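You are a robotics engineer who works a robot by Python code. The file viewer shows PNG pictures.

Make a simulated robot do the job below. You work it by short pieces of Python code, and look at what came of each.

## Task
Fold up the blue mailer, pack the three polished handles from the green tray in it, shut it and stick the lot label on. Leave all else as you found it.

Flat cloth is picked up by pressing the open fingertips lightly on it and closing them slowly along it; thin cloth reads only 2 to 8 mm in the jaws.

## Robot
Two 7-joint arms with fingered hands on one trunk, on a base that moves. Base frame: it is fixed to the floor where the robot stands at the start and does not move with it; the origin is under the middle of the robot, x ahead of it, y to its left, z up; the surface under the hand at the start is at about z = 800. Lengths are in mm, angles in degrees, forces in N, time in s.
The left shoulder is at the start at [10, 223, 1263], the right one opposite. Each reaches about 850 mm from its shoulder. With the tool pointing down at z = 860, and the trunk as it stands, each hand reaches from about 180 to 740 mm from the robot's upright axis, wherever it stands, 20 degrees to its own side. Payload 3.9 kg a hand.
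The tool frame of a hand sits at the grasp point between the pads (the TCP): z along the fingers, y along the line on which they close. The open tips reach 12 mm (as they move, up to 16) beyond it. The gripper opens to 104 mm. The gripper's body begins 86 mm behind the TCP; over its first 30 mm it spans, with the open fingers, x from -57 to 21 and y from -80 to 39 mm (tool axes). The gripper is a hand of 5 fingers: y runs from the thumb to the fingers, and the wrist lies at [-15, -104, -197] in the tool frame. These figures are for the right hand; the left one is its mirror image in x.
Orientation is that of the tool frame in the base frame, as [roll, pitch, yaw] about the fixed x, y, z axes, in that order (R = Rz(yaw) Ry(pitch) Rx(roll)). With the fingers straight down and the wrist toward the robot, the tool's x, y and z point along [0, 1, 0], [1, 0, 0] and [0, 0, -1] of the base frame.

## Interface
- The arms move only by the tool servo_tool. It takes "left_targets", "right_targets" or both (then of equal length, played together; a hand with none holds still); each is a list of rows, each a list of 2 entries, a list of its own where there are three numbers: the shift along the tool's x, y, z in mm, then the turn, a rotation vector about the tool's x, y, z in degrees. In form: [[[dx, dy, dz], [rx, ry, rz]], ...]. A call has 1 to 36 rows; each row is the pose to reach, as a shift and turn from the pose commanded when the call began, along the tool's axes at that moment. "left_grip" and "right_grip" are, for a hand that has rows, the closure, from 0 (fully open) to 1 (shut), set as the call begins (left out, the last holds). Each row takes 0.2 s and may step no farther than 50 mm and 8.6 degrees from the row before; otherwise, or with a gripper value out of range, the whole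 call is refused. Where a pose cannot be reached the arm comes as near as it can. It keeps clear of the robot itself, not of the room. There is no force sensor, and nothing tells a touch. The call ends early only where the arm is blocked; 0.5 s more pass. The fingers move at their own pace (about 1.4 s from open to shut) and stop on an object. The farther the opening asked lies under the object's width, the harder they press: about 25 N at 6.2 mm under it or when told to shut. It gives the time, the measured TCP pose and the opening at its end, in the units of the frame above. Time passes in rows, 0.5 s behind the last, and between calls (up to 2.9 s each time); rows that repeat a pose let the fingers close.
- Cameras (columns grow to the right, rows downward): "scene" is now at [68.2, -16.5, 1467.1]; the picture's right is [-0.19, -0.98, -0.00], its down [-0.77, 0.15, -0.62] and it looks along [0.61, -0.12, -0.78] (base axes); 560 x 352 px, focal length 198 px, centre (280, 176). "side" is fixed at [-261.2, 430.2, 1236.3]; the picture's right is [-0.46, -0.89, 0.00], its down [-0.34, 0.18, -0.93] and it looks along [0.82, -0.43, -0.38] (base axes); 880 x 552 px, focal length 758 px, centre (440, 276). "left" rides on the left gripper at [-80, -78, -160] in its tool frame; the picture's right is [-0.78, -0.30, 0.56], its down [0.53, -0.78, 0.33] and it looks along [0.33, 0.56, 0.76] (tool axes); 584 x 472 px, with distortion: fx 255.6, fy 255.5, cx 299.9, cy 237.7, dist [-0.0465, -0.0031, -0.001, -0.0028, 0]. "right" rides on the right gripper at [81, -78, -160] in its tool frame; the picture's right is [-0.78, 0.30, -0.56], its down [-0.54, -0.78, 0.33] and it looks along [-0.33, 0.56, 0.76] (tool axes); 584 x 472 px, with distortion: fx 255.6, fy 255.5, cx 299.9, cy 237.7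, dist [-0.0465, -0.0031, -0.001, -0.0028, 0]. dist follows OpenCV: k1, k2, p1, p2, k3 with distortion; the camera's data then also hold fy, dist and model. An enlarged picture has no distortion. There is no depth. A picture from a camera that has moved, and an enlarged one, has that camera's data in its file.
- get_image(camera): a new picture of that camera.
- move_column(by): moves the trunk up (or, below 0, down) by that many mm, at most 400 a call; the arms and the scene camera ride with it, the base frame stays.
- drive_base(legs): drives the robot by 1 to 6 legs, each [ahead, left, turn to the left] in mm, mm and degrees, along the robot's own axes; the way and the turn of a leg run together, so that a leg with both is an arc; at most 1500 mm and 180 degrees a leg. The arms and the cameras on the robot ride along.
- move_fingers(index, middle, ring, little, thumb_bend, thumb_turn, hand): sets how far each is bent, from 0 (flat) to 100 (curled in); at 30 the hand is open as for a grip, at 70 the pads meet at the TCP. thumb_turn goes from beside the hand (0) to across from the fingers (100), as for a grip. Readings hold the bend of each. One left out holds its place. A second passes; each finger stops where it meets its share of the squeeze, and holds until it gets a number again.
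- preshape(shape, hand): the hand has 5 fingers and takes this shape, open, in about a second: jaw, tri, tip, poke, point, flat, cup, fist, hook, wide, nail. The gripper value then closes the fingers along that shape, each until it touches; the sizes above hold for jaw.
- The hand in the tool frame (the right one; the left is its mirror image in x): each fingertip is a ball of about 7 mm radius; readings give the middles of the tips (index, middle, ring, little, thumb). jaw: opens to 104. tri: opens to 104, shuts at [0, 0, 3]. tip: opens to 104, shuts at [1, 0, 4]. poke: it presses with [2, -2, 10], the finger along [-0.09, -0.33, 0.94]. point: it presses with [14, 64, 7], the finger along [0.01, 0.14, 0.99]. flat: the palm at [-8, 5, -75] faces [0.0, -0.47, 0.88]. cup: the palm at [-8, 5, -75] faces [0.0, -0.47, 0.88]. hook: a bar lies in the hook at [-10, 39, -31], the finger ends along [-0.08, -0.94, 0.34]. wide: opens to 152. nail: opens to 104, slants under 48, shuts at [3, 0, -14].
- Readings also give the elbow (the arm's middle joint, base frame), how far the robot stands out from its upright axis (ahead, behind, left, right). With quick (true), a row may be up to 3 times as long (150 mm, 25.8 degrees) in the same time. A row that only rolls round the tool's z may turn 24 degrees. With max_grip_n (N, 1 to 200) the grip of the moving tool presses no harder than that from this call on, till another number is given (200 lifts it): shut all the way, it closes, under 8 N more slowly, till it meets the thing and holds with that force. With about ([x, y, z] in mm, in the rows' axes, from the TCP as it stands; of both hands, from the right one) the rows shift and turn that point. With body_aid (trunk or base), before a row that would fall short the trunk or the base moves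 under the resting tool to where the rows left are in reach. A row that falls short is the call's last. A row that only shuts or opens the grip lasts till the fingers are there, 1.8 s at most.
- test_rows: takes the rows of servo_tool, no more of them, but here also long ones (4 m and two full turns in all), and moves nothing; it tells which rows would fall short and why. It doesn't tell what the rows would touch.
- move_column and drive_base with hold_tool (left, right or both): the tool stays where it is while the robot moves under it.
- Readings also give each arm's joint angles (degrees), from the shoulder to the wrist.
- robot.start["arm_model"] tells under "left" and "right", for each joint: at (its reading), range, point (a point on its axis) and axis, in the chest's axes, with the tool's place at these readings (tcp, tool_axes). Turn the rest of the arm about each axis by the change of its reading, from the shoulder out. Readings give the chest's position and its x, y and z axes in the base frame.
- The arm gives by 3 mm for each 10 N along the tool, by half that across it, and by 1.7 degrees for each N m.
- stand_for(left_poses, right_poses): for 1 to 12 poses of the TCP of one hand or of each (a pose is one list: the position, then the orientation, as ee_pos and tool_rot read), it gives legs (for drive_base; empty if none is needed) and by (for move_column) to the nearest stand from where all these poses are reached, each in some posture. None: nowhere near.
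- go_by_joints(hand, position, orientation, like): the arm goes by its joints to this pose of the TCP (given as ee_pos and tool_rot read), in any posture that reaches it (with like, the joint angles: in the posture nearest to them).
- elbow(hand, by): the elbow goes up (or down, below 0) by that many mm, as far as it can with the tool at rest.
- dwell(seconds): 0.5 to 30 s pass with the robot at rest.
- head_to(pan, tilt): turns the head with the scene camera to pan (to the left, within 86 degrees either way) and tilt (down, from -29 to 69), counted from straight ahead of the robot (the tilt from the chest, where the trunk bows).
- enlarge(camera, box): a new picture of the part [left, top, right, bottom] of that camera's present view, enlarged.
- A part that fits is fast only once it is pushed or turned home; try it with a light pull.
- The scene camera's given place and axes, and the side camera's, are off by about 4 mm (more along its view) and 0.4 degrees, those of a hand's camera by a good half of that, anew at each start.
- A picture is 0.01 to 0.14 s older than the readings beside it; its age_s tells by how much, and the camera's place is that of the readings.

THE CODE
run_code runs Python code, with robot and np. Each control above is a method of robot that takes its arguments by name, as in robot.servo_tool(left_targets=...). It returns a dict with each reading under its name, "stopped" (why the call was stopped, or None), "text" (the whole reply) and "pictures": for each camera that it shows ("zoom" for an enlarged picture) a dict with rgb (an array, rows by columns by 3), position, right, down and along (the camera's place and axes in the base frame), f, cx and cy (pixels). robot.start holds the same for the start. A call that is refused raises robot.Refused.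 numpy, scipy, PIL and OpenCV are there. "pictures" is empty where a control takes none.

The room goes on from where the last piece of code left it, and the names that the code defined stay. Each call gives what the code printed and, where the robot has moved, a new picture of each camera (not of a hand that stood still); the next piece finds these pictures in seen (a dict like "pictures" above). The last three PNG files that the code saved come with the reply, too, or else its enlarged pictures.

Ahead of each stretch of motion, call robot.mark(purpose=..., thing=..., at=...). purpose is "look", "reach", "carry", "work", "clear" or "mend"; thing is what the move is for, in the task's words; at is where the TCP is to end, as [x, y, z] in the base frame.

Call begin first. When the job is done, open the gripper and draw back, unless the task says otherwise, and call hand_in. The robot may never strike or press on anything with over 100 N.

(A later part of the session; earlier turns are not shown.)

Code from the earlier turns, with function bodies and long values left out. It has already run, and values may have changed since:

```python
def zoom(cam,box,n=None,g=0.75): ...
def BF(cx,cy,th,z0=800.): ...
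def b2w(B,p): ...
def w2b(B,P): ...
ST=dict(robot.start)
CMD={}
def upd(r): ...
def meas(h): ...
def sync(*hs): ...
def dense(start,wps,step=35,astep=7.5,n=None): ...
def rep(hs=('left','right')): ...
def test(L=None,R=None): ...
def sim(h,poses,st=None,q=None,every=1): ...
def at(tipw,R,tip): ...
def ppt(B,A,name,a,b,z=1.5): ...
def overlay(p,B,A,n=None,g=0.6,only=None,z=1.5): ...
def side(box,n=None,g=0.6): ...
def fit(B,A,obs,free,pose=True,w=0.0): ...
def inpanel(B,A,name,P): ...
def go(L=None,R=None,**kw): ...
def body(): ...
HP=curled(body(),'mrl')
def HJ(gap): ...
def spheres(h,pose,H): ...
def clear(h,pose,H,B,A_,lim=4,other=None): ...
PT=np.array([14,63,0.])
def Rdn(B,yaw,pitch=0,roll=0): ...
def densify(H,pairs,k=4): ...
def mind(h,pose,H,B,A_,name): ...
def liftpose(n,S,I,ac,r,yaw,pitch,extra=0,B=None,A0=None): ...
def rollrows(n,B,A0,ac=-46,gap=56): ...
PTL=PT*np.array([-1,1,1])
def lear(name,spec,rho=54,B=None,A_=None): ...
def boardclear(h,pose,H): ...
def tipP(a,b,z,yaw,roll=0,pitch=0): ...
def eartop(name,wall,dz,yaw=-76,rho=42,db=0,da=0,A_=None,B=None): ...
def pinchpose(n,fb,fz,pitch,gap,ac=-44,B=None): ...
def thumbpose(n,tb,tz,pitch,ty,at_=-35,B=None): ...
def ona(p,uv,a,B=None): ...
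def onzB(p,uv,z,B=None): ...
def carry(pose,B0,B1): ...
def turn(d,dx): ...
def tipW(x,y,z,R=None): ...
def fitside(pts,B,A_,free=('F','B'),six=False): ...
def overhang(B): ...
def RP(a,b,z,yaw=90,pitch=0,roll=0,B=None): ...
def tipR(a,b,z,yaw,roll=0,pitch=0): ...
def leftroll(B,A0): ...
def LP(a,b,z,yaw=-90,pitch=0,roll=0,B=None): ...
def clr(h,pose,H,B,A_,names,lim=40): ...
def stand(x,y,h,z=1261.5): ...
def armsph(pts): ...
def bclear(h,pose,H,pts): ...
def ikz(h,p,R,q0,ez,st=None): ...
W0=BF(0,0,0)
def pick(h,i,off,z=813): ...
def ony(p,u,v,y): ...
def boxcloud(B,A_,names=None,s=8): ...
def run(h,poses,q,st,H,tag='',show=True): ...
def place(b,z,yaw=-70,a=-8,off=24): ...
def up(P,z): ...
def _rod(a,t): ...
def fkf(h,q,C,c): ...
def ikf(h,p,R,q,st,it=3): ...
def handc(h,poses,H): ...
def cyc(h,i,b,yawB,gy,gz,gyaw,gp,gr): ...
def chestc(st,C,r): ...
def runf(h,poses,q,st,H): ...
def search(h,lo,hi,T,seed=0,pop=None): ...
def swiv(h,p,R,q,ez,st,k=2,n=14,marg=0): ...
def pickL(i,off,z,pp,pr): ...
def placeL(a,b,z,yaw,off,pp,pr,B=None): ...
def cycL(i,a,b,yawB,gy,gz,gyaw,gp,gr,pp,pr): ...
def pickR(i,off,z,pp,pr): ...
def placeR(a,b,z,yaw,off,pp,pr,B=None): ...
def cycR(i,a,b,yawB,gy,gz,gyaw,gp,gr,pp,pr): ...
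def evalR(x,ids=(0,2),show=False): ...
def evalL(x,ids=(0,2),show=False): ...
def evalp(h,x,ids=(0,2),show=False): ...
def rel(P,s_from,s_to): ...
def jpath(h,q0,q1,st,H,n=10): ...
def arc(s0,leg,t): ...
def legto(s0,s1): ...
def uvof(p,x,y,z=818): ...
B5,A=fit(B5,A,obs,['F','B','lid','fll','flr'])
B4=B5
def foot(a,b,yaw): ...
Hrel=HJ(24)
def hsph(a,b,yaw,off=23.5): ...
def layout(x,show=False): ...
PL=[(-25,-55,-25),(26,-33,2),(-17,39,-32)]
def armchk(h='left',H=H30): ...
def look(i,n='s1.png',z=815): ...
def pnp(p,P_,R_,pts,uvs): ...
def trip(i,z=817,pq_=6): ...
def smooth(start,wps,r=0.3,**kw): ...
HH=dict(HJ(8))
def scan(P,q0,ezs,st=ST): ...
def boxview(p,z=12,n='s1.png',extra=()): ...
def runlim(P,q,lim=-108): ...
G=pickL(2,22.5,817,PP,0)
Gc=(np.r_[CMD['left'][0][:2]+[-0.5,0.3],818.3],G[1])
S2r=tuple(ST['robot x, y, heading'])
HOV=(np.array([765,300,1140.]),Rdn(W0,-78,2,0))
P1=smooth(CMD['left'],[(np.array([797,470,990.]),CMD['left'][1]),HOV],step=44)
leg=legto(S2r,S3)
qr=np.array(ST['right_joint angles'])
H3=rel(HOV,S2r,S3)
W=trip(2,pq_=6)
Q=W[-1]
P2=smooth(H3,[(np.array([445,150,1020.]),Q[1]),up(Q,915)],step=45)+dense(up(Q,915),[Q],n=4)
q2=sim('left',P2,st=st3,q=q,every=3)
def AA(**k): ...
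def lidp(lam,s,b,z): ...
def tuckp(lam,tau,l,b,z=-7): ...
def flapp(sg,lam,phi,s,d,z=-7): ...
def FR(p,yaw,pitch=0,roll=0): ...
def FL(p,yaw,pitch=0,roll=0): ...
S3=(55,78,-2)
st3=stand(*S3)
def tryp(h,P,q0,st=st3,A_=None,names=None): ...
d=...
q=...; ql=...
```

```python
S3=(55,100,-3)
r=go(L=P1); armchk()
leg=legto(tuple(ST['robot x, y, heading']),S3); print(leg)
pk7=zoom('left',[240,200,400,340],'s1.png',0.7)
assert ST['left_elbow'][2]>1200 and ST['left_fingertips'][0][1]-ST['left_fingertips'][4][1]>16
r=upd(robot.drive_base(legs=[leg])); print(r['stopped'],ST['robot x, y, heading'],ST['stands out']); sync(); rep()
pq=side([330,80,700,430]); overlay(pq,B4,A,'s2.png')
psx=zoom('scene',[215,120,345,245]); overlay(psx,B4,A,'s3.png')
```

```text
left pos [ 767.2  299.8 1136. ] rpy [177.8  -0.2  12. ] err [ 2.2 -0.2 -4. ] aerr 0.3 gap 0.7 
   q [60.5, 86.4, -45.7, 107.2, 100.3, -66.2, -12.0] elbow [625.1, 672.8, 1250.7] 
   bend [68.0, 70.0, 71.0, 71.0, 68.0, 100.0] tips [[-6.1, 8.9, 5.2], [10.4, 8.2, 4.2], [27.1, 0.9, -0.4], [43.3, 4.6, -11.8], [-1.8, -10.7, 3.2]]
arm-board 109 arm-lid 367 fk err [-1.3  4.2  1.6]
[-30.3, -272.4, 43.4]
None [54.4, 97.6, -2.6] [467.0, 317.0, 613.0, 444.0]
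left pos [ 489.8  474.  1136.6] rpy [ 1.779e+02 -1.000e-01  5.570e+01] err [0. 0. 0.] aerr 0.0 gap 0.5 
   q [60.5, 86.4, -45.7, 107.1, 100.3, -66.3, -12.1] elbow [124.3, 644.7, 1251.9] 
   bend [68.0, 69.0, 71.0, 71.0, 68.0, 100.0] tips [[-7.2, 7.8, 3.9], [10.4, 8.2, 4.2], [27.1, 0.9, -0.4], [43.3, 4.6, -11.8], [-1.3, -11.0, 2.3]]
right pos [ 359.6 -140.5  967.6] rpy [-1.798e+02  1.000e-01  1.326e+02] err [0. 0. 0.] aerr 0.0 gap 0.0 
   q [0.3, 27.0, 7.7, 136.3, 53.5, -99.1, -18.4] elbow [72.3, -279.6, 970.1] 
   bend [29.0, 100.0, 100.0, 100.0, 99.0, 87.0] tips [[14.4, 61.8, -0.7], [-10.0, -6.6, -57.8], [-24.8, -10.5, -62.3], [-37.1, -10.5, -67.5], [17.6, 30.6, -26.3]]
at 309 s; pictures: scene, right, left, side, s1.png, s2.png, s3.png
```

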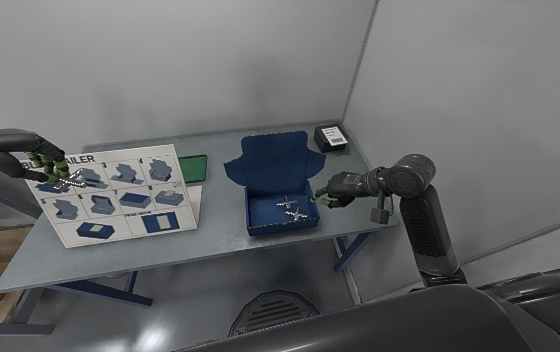

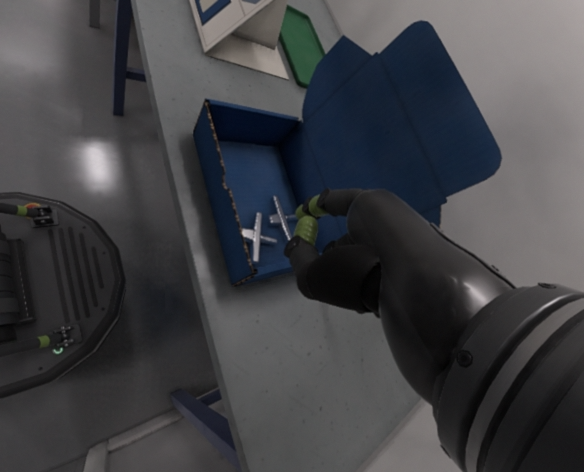

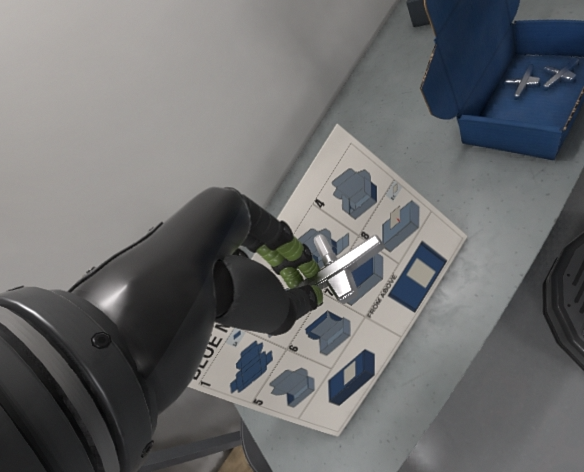

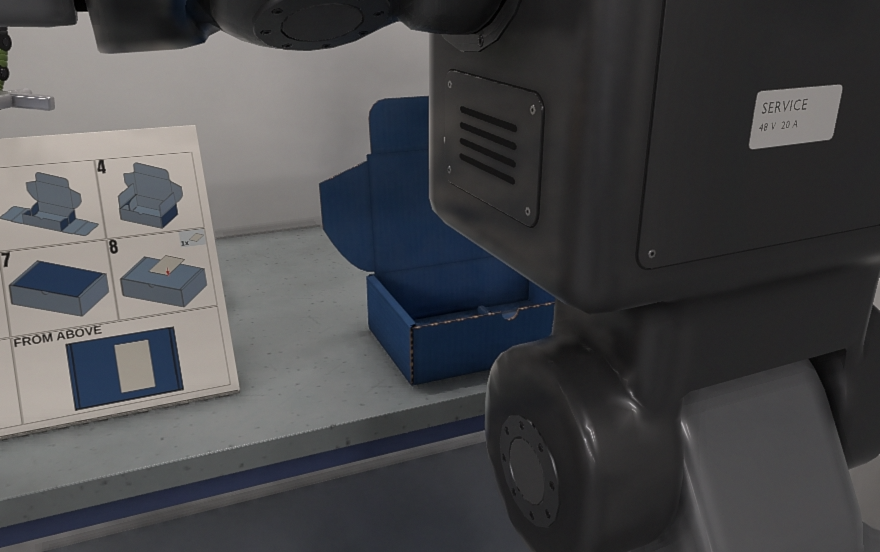

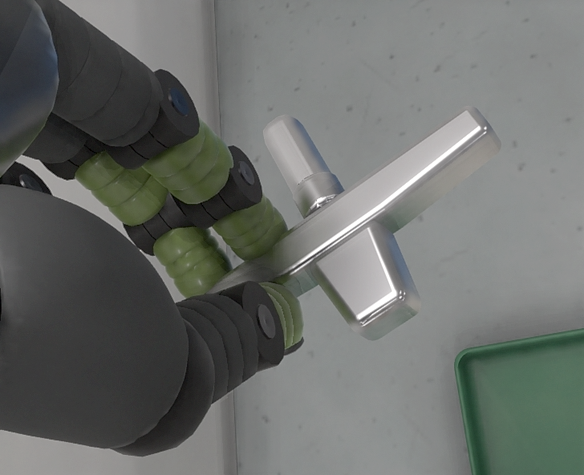

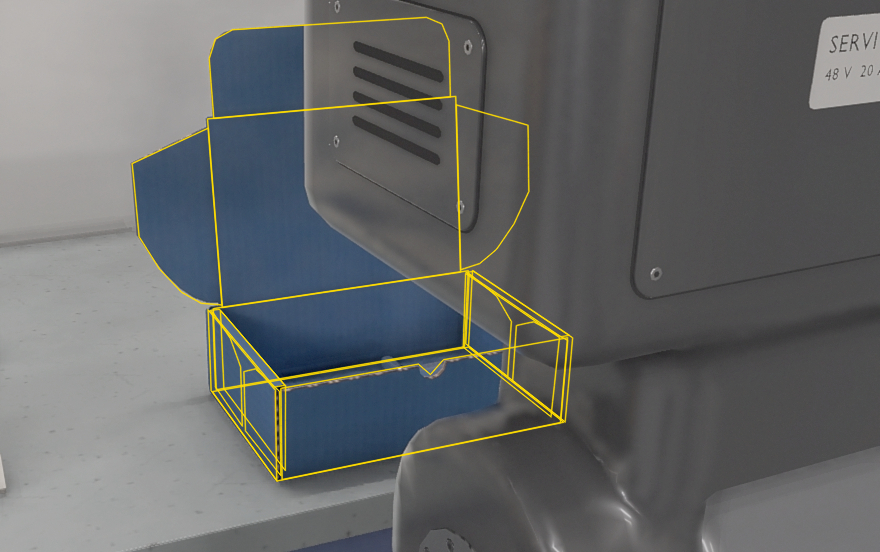

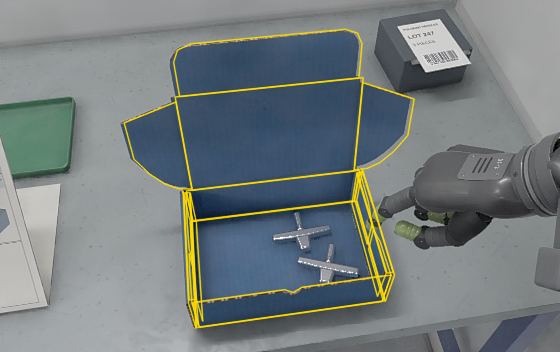

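```python
PL[2]=(-14,41,-32); W=trip(2,pq_=6); Q=W[-1]
P2=smooth(CMD['left'],[(np.array([445,150,1020.]),Q[1]),up(Q,925),up(Q,850)],step=45)
print(len(P2),runf('left',P2,ST['left_joint angles'],ST,HH)[1],np.round(handc('left',P2,HH)),[clr('left',p,HH,B4,A,None,12) for p in P2[-4:]])
robot.mark(purpose='carry',thing='polished handle',at=Q[0].round().tolist())
r=go(L=P2); armchk()
pk7=zoom('left',[200,130,500,400]); overlay(pk7,B4,A,'s1.png',only=['base','F','B','Il','Ir'])
ps1=side([380,230,520,330],'s2.png',0.6)
```

```text
13 {'err': np.float64(0.0271104699921944), 'ab': np.float64(166.69426482294088), 'al': np.float64(112.98714626345358), 'ch': np.float64(136.09855055863835), 'jm': np.float64(12.637342133417889), 'dq': np.float64(8.332830073102702), 'w': np.float64(59.348917250635694), 'elb': array([ 292.,  429., 1039.])} [103.  33.] [{}, {}, {}, {'Tl': (11.9, 'lT'), 'Il': (8.6, 'lT')}]
left pos [470.1  49.6 849.7] rpy [ 1.739e+02 -1.000e-01  5.280e+01] err [-0.8 -1.8 -0.3] aerr 0.2 gap 0.7 
   q [43.0, 24.8, -75.9, 104.5, 17.5, -59.7, 46.5] elbow [290.5, 429.4, 1036.6] 
   bend [69.0, 69.0, 71.0, 71.0, 68.0, 100.0] tips [[-5.0, 8.0, 4.1], [10.4, 8.2, 4.2], [28.4, 1.3, -0.5], [43.3, 4.6, -11.8], [-0.2, -11.0, 3.2]]
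arm-board 168 arm-lid 115 fk err [-0.1  2.4  0.8]
at 313 s; pictures: scene, left, side, s1.png, s2.png
```

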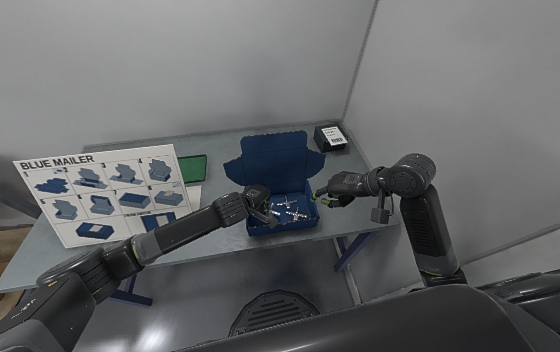

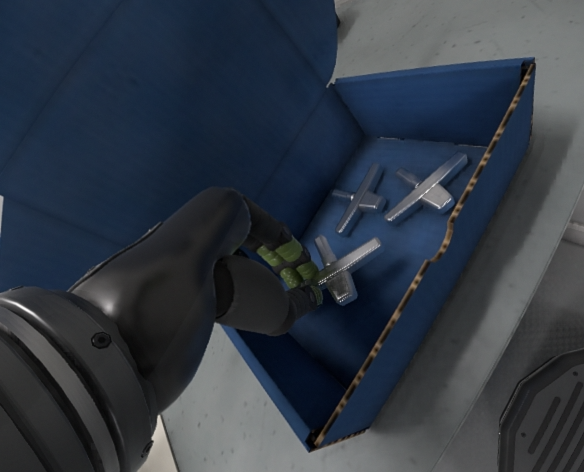

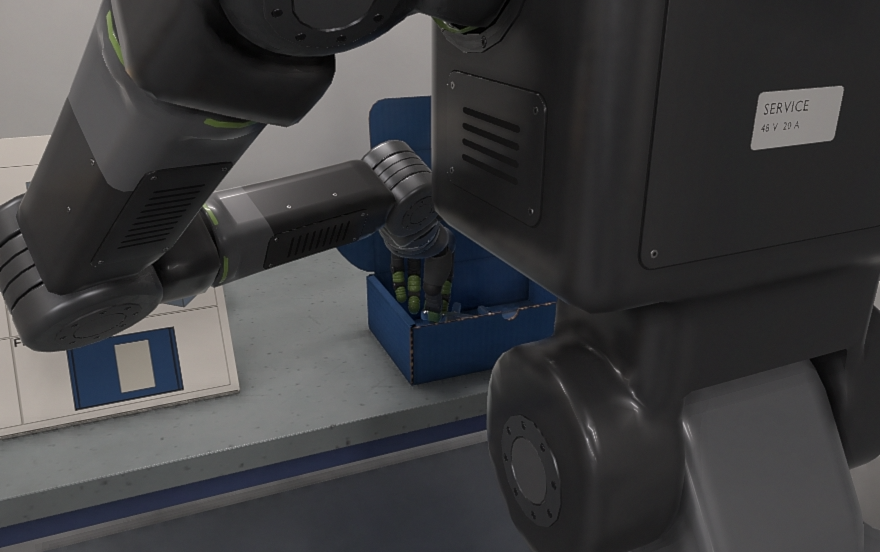

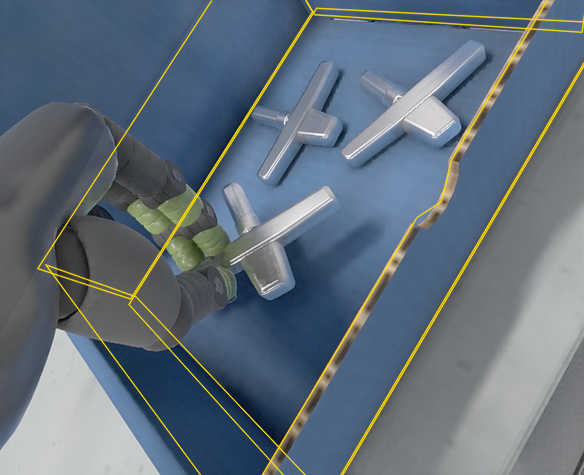

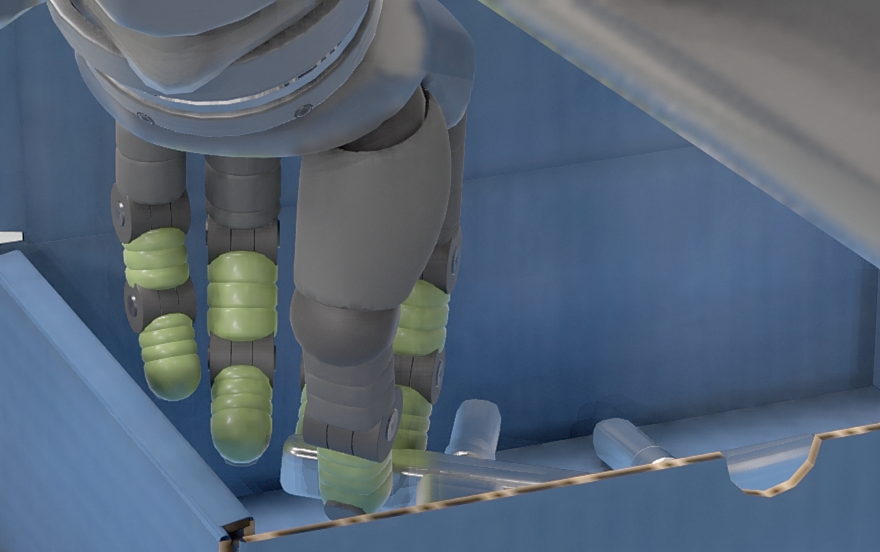

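```python
Q=(np.r_[Q[0][:2],817.2],Q[1])
r=go(L=[up(Q,830),up(Q,821),Q])
U=(b2w(B4,[-45,75,135]),Rdn(B4,-25,25,0))
robot.mark(purpose='clear',thing='polished handle',at=U[0].round().tolist())
r=go(L=[Q],lg=0.76)
P=smooth(Q,[up(Q,900),U],step=35); print([clr('left',p,Hrel,B4,A,None,8) for p in P])
r=go(L=P)
psx=zoom('scene',[235,180,330,245],'s2.png',0.6); boxview(psx,12,'s1.png',PL)
```

```text
left pos [470.8  52.  818.4] rpy [ 1.738e+02 -1.000e-01  5.270e+01] err [-0.1  0.6  1.2] aerr 0.2 gap 0.7 
   q [40.3, 24.1, -76.6, 100.3, 14.7, -55.3, 46.4] elbow [283.8, 424.8, 1024.4] 
   bend [69.0, 69.0, 71.0, 71.0, 68.0, 100.0] tips [[-5.9, 8.1, 4.2], [10.4, 8.2, 4.2], [28.4, 1.3, -0.5], [43.3, 4.6, -11.8], [-0.2, -11.0, 3.2]]
left pos [470.4  51.8 818. ] rpy [ 1.738e+02 -1.000e-01  5.280e+01] err [-0.5  0.4  0.8] aerr 0.3 gap 25.6 
   q [40.2, 24.1, -76.6, 100.3, 14.6, -55.3, 46.5] elbow [283.8, 424.8, 1024.4] 
   bend [61.0, 60.0, 60.0, 60.0, 60.0, 100.0] tips [[-6.9, 19.1, 3.9], [10.7, 20.0, 3.7], [27.6, 19.8, 0.3], [43.3, 21.7, -12.1], [0.2, -20.7, 3.0]]
[{}, {}, {}, {}, {}]
left pos [428.   71.9 934.8] rpy [155.   -0.4  59.6] err [-0.9  2.5 -0.2] aerr 0.4 gap 25.2 
   q [33.0, 32.1, -73.7, 127.5, -10.6, -66.7, 60.1] elbow [246.2, 468.4, 1018.5] 
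   bend [61.0, 60.0, 60.0, 60.0, 60.0, 100.0] tips [[-6.9, 19.1, 3.9], [10.7, 20.0, 3.7], [27.6, 19.8, 0.3], [43.3, 21.7, -12.1], [0.4, -19.5, 3.6]]
at 317 s; pictures: scene, left, side, s2.png, s1.png
```

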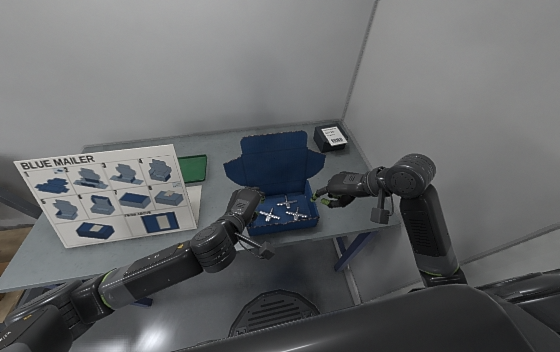

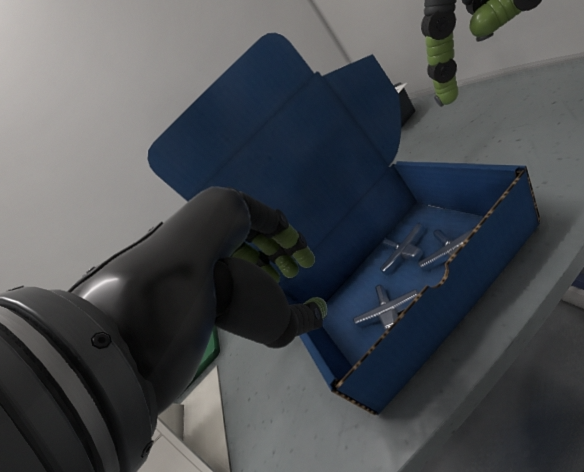

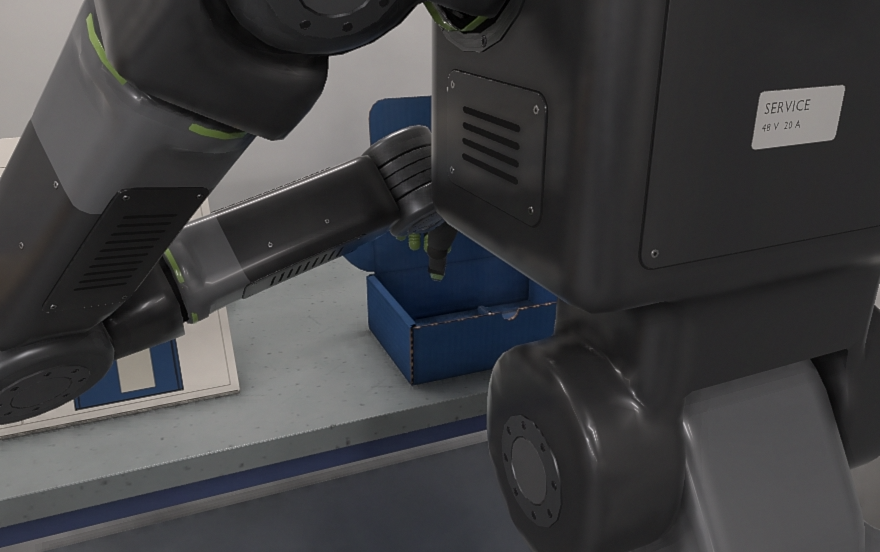

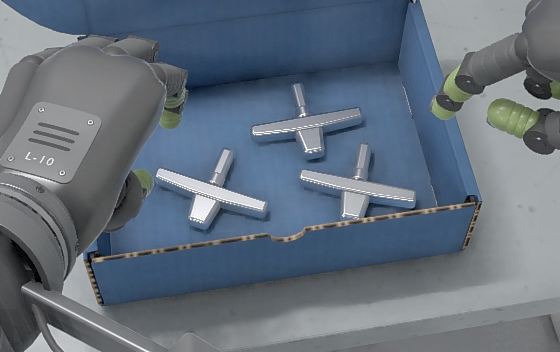

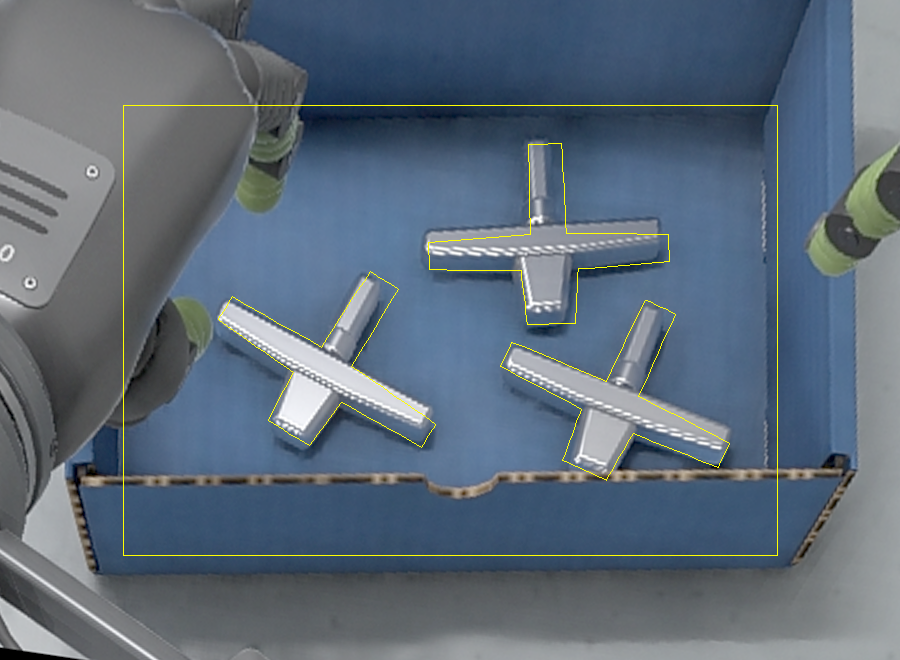

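```python
robot.mark(purpose='reach',thing='lid of the blue mailer',at=FL(lidp(-2,112,55,9.4),-15,50)[0].round().tolist())
r=upd(robot.preshape(shape='point',hand='left')); rep(['left'])
pl=zoom('left',[130,10,560,430]); overlay(pl,B4,A,'s1.png',only=['F','B','lid','tuck','fll','flr','Sl','Sr'])
pr=zoom('right',[180,0,520,300]); overlay(pr,B4,A,'s2.png',only=['F','B','lid','tuck','fll','flr','Sl','Sr'])
psx=zoom('scene',[215,120,345,245]); overlay(psx,B4,A,'s3.png',only=['F','B','lid','tuck','fll','flr','Sl','Sr'])
```

```text
left pos [427.9  71.8 934.5] rpy [155.   -0.4  59.5] err [-1.   2.4 -0.5] aerr 0.4 gap 0.0 
   q [33.0, 32.0, -73.7, 127.5, -10.5, -66.7, 60.0] elbow [240.4, 468.7, 1020.9] 
   bend [28.0, 98.0, 97.0, 96.0, 99.0, 59.0] tips [[-14.0, 64.1, -1.3], [9.9, -6.6, -54.7], [24.8, -10.2, -57.0], [36.1, -9.6, -61.5], [-17.9, 32.9, -27.3]]
at 318 s; pictures: scene, left, side, s1.png, s2.png, s3.png
```

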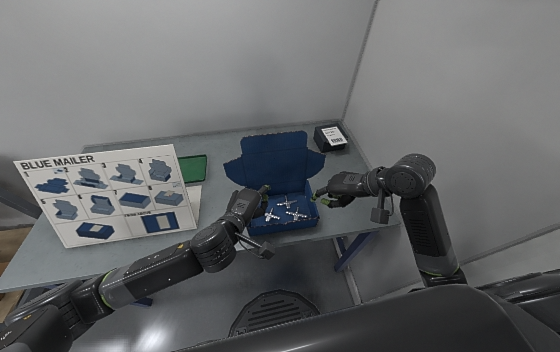

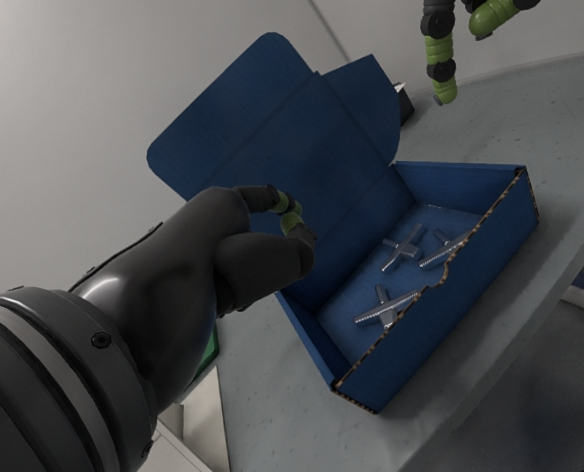

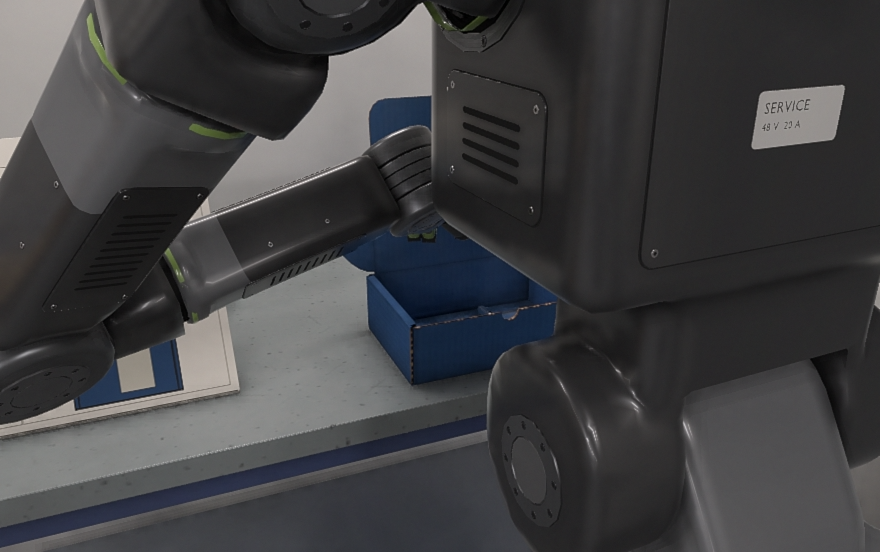

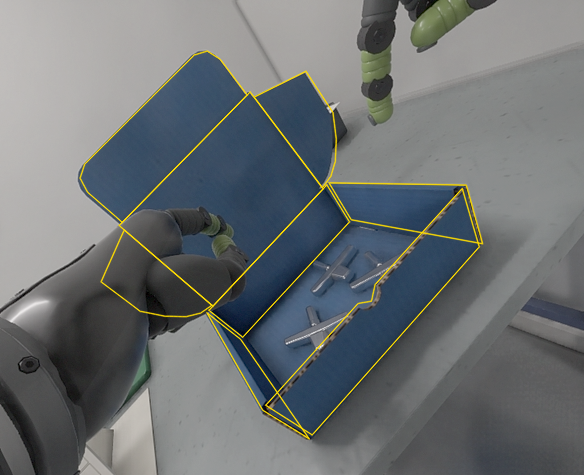

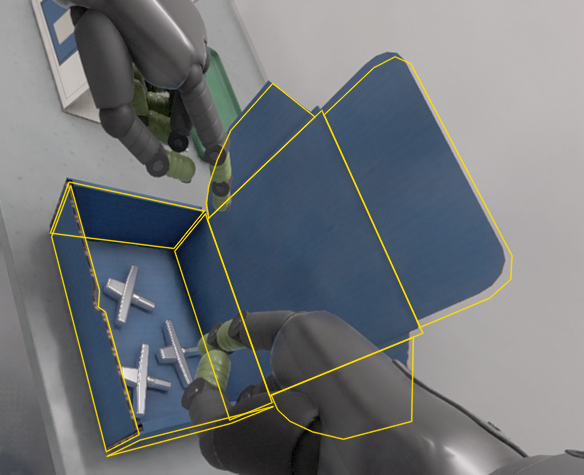

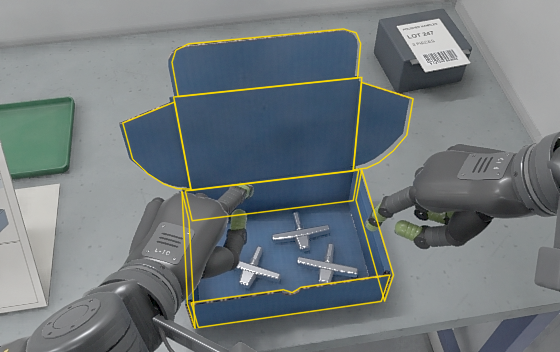

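```python
A['lid']=-7.8
def bp(a,b,z): return b2w(B4,[a,b,z])
SUP=FL(lidp(-3,112,55,9.4),-15,50)
Rs=FR(tuckp(-7.8,0,55,-65,-13),70,12)
Rr=smooth(CMD['right'],[FR(bp(50,-150,265),58,8),FR(bp(130,-135,277),70,12),Rs],step=35)
Ll=dense(CMD['left'],[FL(lidp(-3,112,55,25),-15,50),SUP],n=len(Rr))
print(len(Rr)); qr=sim('right',Rr,every=3); ql=sim('left',Ll,every=3)
print([clr('right',p,HP,B4,A,None,9) for p in Rr]); print([clr('left',p,HP,B4,A,None,9) for p in Ll])
seq=[(-5,1,55),(-2,7,55),(-1.5,17,54),(-1.5,29,53),(-1.5,41,51.5),(-1.5,53,50),(-1.5,63,49),(0,75,47),(1,88,45),(1,100,44),(0,112,43),(-1,122,42)]
for lam,tau,l in seq:
    Pr=FR(tuckp(lam,tau,l,-65),70,12); A_=AA(lid=lam,tuck=tau)
    print(tau,'L',clr('left',SUP,HP,B4,A_,['tuck'],15),'R',clr('right',Pr,{k:v for k,v in HP.items() if k!='iT'},B4,A_,None,8),clear('left',SUP,HP,B4,A_,lim=-50,other=('right',Pr,HP)))
test(Ll,Rr)
```

```text
9
0 tcp [ 384. -157.  986.] q [   6.   29.    9.  131.   59. -100.  -21.] e 0.0 0.0 elb [  96. -289.  977.] wr [ 317. -245. 1181.]
3 tcp [ 459. -206. 1040.] q [  23.   33.   10.  111.   70. -102.  -32.] e 0.0 0.0 elb [ 171. -311. 1015.] wr [ 392. -314. 1224.]
6 tcp [ 556. -212. 1062.] q [  44.   30.    1.   82.   72. -102.  -51.] e 0.0 0.0 elb [ 257. -298. 1067.] wr [ 505. -345. 1235.]
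8 tcp [ 566. -147. 1061.] q [  44.   24.   -3.   85.   69. -100.  -47.] e 0.0 0.0 elb [ 271. -267. 1058.] wr [ 519. -283. 1232.]
0 tcp [438.  69. 935.] q [ 32.  32. -73. 126. -15. -64.  62.] e 0.0 0.0 elb [ 237.  468. 1016.] wr [ 283.  172. 1060.]
3 tcp [464.  68. 937.] q [ 28.  30. -72. 121. -31. -59.  69.] e 0.0 0.0 elb [ 221.  462. 1002.] wr [ 286.  168. 1030.]
6 tcp [490.  67. 938.] q [ 24.  28. -71. 114. -47. -55.  80.] e 0.0 0.0 elb [208. 451. 989.] wr [295. 160. 997.]
8 tcp [514.  66. 938.] q [ 25.  26. -70. 109. -52. -53.  84.] e 0.0 0.0 elb [214. 441. 988.] wr [314. 155. 984.]
[{}, {}, {}, {}, {}, {}, {}, {}, {'tuck': (3.7, 'iD')}]
[{}, {}, {}, {}, {}, {}, {}, {}, {'lid': (8.2, 'iT')}]
1 L {} R {'tuck': (0.4, 'iD')} []
7 L {} R {'tuck': (2.2, 'iD')} []
17 L {} R {'tuck': (3.9, 'iD')} []
29 L {} R {'tuck': (6.2, 'iD')} []
41 L {} R {} []
53 L {} R {} []
63 L {} R {} []
75 L {} R {} []
88 L {'tuck': (1.1, 'ip')} R {} []
100 L {'tuck': (-9.5, 'ip')} R {} []
112 L {'tuck': (-9.5, 'iP')} R {} []
122 L {'tuck': (-4.4, 'iP')} R {} []
every row is in reach
left fingertips at the last pose, as now bent (base frame): [[546.0, 39.0, 988.0], [472.0, 91.0, 968.0], [474.0, 107.0, 967.0], [475.0, 118.0, 970.0], [508.0, 48.0, 980.0]]
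right fingertips at the last pose, as now bent (base frame): [[579.0, -85.0, 1073.0], [567.0, -168.0, 1115.0], [579.0, -178.0, 1119.0], [590.0, -184.0, 1123.0], [561.0, -116.0, 1093.0]]
at 318 s; pictures: scene, side
```

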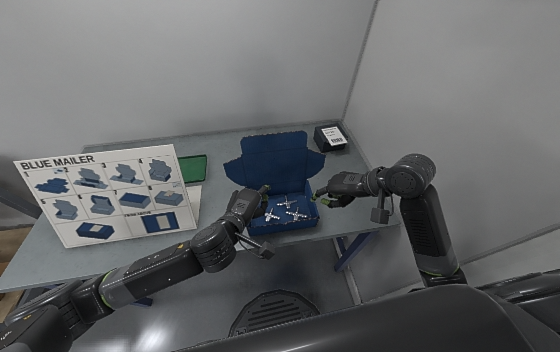

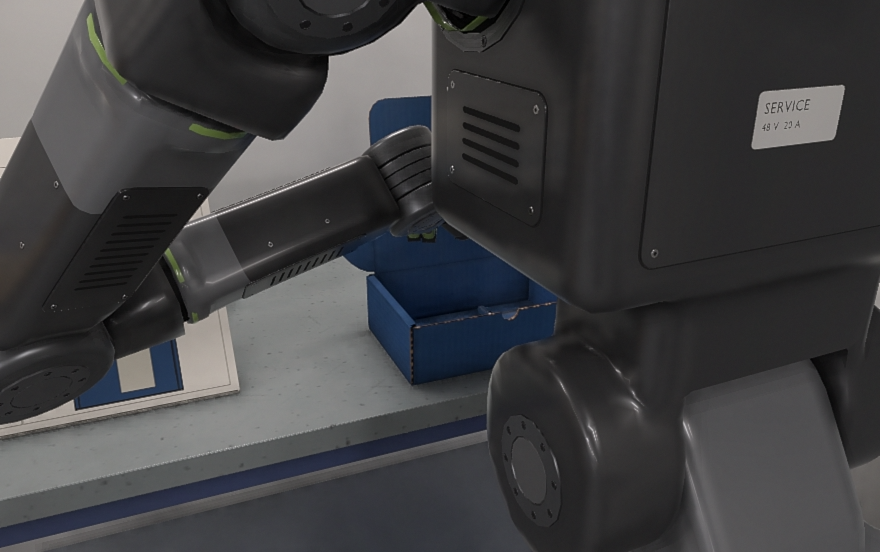

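```python
robot.mark(purpose='reach',thing='tuck flap of the blue mailer',at=Rs[0].round().tolist())
r=go(L=Ll,R=Rr); print(ST['stands out'])
def tipw(h): P,R=meas(h); return P+R@np.array(ST[h+'_fingertips'][0])
print(w2b(B4,tipw('left')).round(1),w2b(B4,lidp(-3,112,55,9.4)).round(1),w2b(B4,tipw('right')).round(1),w2b(B4,tuckp(-7.8,0,55,-65,-13)).round(1))
pr=zoom('right',[180,120,480,420]); overlay(pr,B4,A,'s1.png',only=['lid','tuck','fll','flr'])
```

```text
left pos [512.6  64.7 938.3] rpy [130.   -0.3  69.9] err [-1.3 -0.8  0.6] aerr 0.4 gap 96.0 
   q [23.8, 26.3, -68.8, 109.7, -52.3, -52.4, 83.3] elbow [212.1, 441.4, 985.5] 
   bend [29.0, 100.0, 100.0, 100.0, 98.0, 87.0] tips [[-14.3, 63.4, -0.5], [10.3, -7.0, -58.4], [24.4, -9.7, -63.8], [36.6, -9.2, -67.3], [-17.5, 31.5, -27.6]]
right pos [ 565.5 -146.1 1061.4] rpy [167.7  -0.2 154.6] err [-0.7  0.8  0.8] aerr 0.4 gap 0.0 
   q [44.4, 27.1, -6.9, 85.9, 73.1, -96.6, -44.8] elbow [266.6, -284.9, 1062.4] 
   bend [29.0, 100.0, 100.0, 100.0, 99.0, 87.0] tips [[14.4, 61.8, -0.7], [-10.0, -6.6, -57.8], [-24.8, -10.5, -62.3], [-37.1, -10.5, -67.5], [17.6, 30.6, -26.3]]
[582.0, 317.0, 420.0, 437.0]
[ 74.1  53.7 187.1] [ 75.4  55.  185.9] [118.2 -65.4 275.3] [119.7 -65.  273.7]
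at 322 s; pictures: scene, right, left, side, s1.png
```

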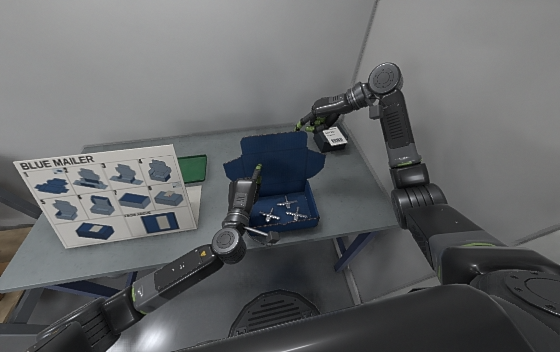

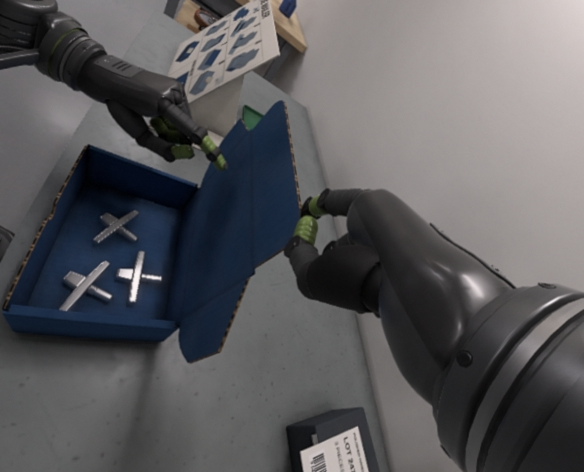

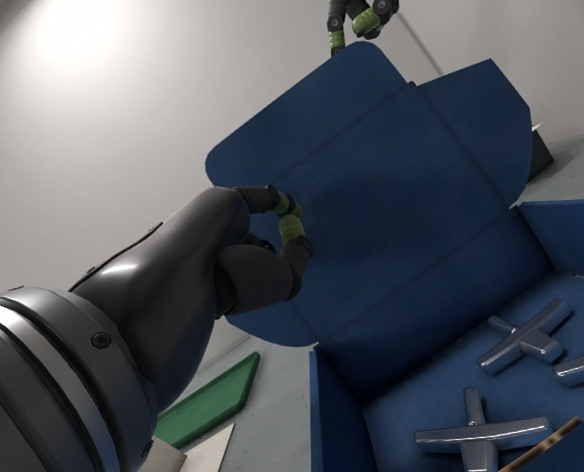

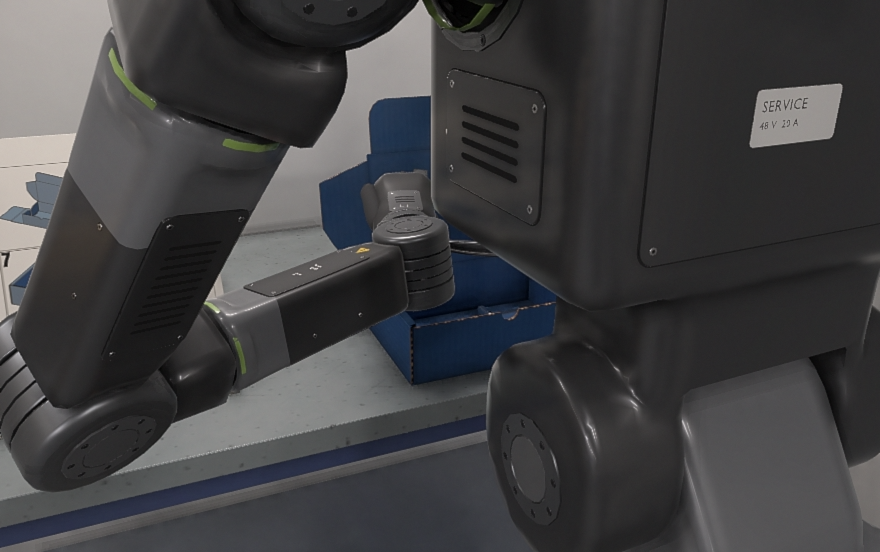

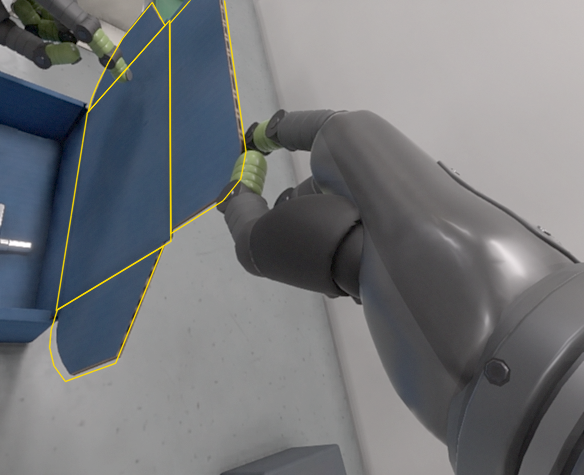

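```python
robot.mark(purpose='work',thing='tuck flap of the blue mailer',at=FR(tuckp(-1,122,41,-65),70,12)[0].round().tolist())
Rr=[FR(tuckp(lam,tau,l-2,-65),70,12) for lam,tau,l in seq[:8]]
r=go(R=Rr)
print(w2b(B4,tipw('right')).round(1),w2b(B4,tuckp(0,75,45,-65)).round(1),w2b(B4,tipw('left')).round(1),ST['left_fingertips'][0])
A.update(lid=-1.5,tuck=75)
pr=zoom('right',[130,100,430,400]); overlay(pr,B4,A,'s1.png',only=['lid','tuck','fll','flr','F','Sr','Sl'])
pl=zoom('left',[150,10,580,400]); overlay(pl,B4,A,'s2.png',only=['lid','tuck','fll','flr','B'])
```

```text
right pos [ 482.6 -138.9 1030. ] rpy [167.5  -0.3 154.5] err [-0.   0.3 -0.2] aerr 0.6 gap 0.0 
   q [27.5, 29.8, 0.2, 106.3, 75.6, -96.6, -38.9] elbow [197.2, -296.2, 1014.1] 
   bend [28.0, 100.0, 100.0, 100.0, 98.0, 87.0] tips [[14.5, 63.9, -0.9], [-10.0, -6.6, -57.8], [-24.8, -10.5, -62.3], [-37.1, -10.5, -67.5], [18.5, 30.3, -25.4]]
[ 35.7 -64.1 244.8] [ 35.8 -65.  243.3] [ 72.7  56.8 185.6] [-12.3, 61.6, -0.2]
at 324 s; pictures: scene, right, side, s1.png, s2.png
```

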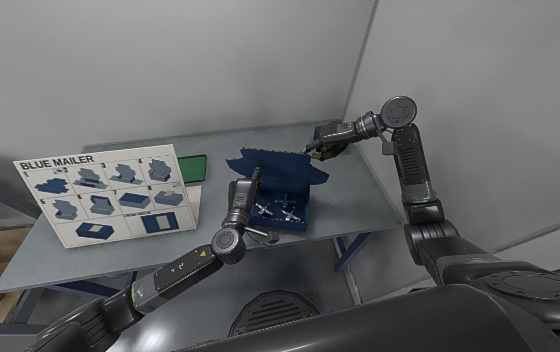

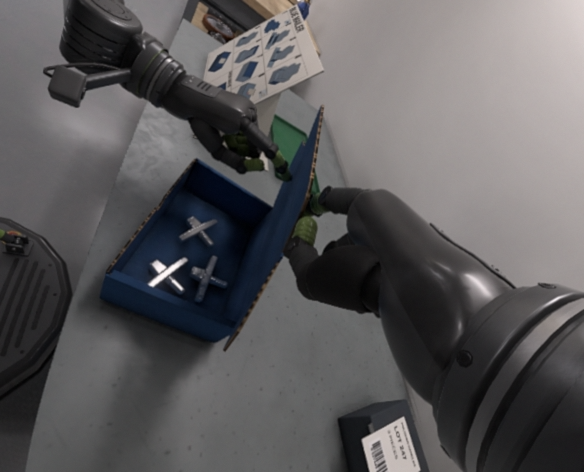

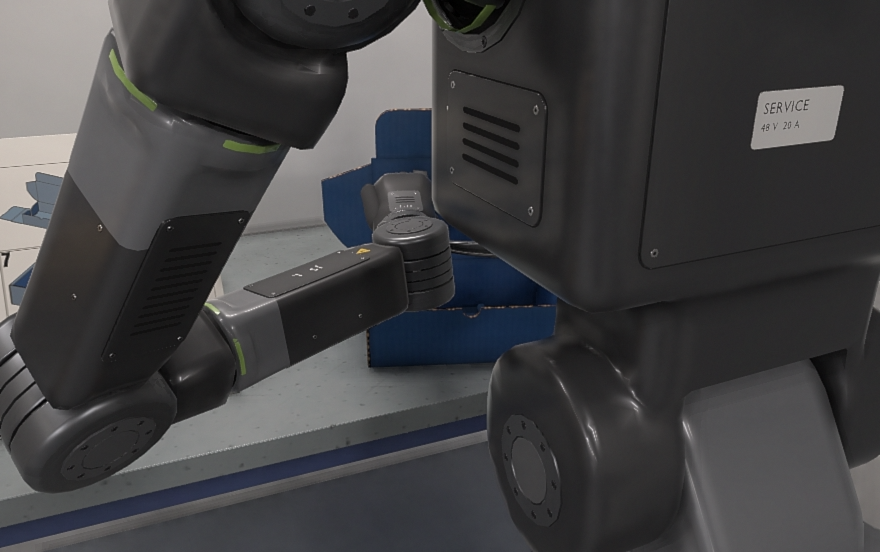

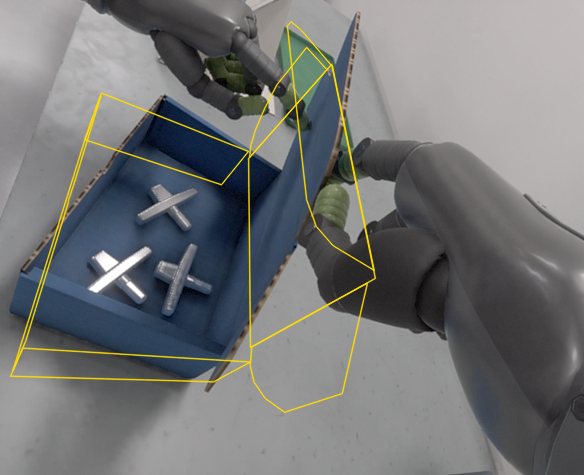

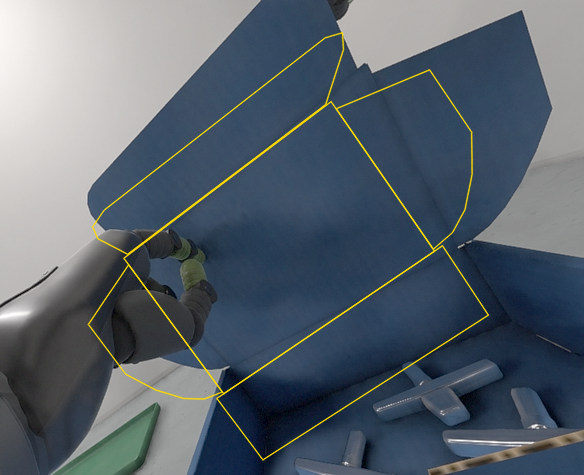

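```python
pr=zoom('right',[80,90,350,370],'s1.png',0.55)
psx=zoom('scene',[215,135,340,245],'s2.png',0.55)
pq=side([300,90,580,390],'s3.png',0.55)
```

```text
at 324 s; pictures: s1.png, s2.png, s3.png
```

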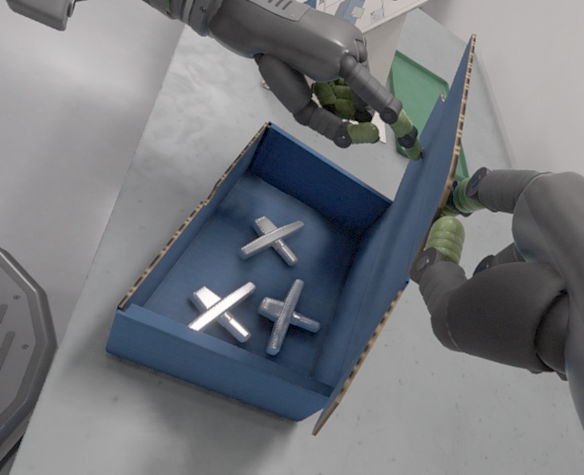

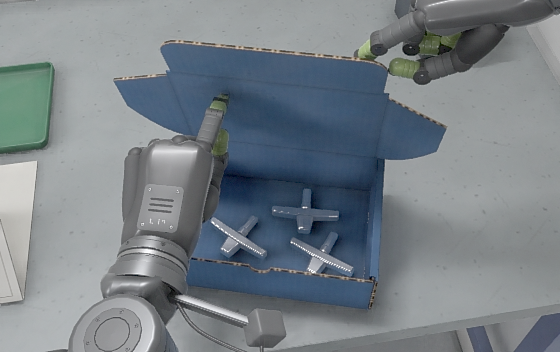

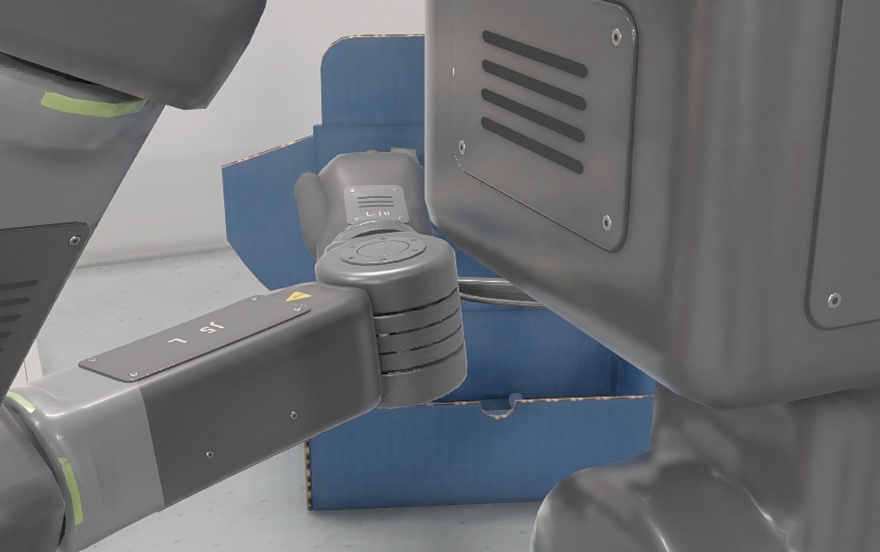

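```python
A.update(lid=12,tuck=8)
obs=[(pr,'F',(-148,-114.5,1.2),(121,308)),(pr,'F',(-148,114.5,1.2),(265,127)),(pr,'Sr',(-77.5,-118,0),(107,351)),(pr,'Sr',(77.5,-118,0),(297,421)),
(psx,'F',(-148,-114.5,1.2),(375,281)),(psx,'fll',(269,168.5,1.2),(113,78)),(psx,'flr',(269,-168.5,1.2),(447,126)),(psx,'lid',(297,107,1.2),(166,70)),(psx,'lid',(297,-107,1.2),(389,94)),(psx,'tuck',(362,82,1.2),(178,42)),(psx,'tuck',(362,-82,1.2),(368,61)),
(pq,'Sl',(-77.5,118,0),(310,511)),(pq,'F',(-148,0,1.2),(500,402)),(pq,'fll',(269,168.5,1.2),(222,167)),(pq,'lid',(297,107,1.2),(314,125)),(pq,'tuck',(362,82,1.2),(353,36))]
B6,A=fit(BF(485,15,-22),A,obs,['lid','tuck','fll','flr'])
overlay(pr,B6,A,'s1.png',only=['F','B','lid','tuck','fll','flr','Sl','Sr']); overlay(psx,B6,A,'s2.png',only=['F','B','lid','tuck','fll','flr','Sl','Sr'])
overhang(B6)
print('tips in lid/tuck frames',inpanel(B6,A,'lid',tipw('left')).round(1),inpanel(B6,A,'tuck',tipw('right')).round(1))
```

```text
B [485.5   6.1] -21.76 {'F': 90.0, 'B': 89.9, 'eBr': 90.0, 'lid': 12.9, 'flr': 12.7, 'eFr': 90.0, 'Sr': 90.0, 'Ir': 180.0, 'Dr': 0.0, 'eBl': 88.9, 'eFl': 88.7, 'tuck': 7.0, 'fll': -0.6, 'Sl': 90.0, 'Il': 180.0, 'Dl': 0.0} res mm [-0.4, 1.2, 2.2, -4.5, -3.8, 5.0, 2.3, 4.9, -1.3, 1.1, 1.0, 0.4, 1.0, 0.3, 1.1, 0.5, 0.2, -0.7, 0.1, 0.1, -0.5, -0.2, -3.6, 1.0, -2.5, -0.5, -2.5, -0.4, -2.1, 0.8, -2.9, 0.3]
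-118 [374.9 -76.8 800. ] overhang -27.8
118 [462.4 142.4 800. ] overhang -98.4
232 [504.6 248.2 800. ] overhang -132.5
tips in lid/tuck frames [264.8  53.7  11. ] [322.2 -72.7  -4. ]
at 324 s; pictures: s1.png, s2.png
```

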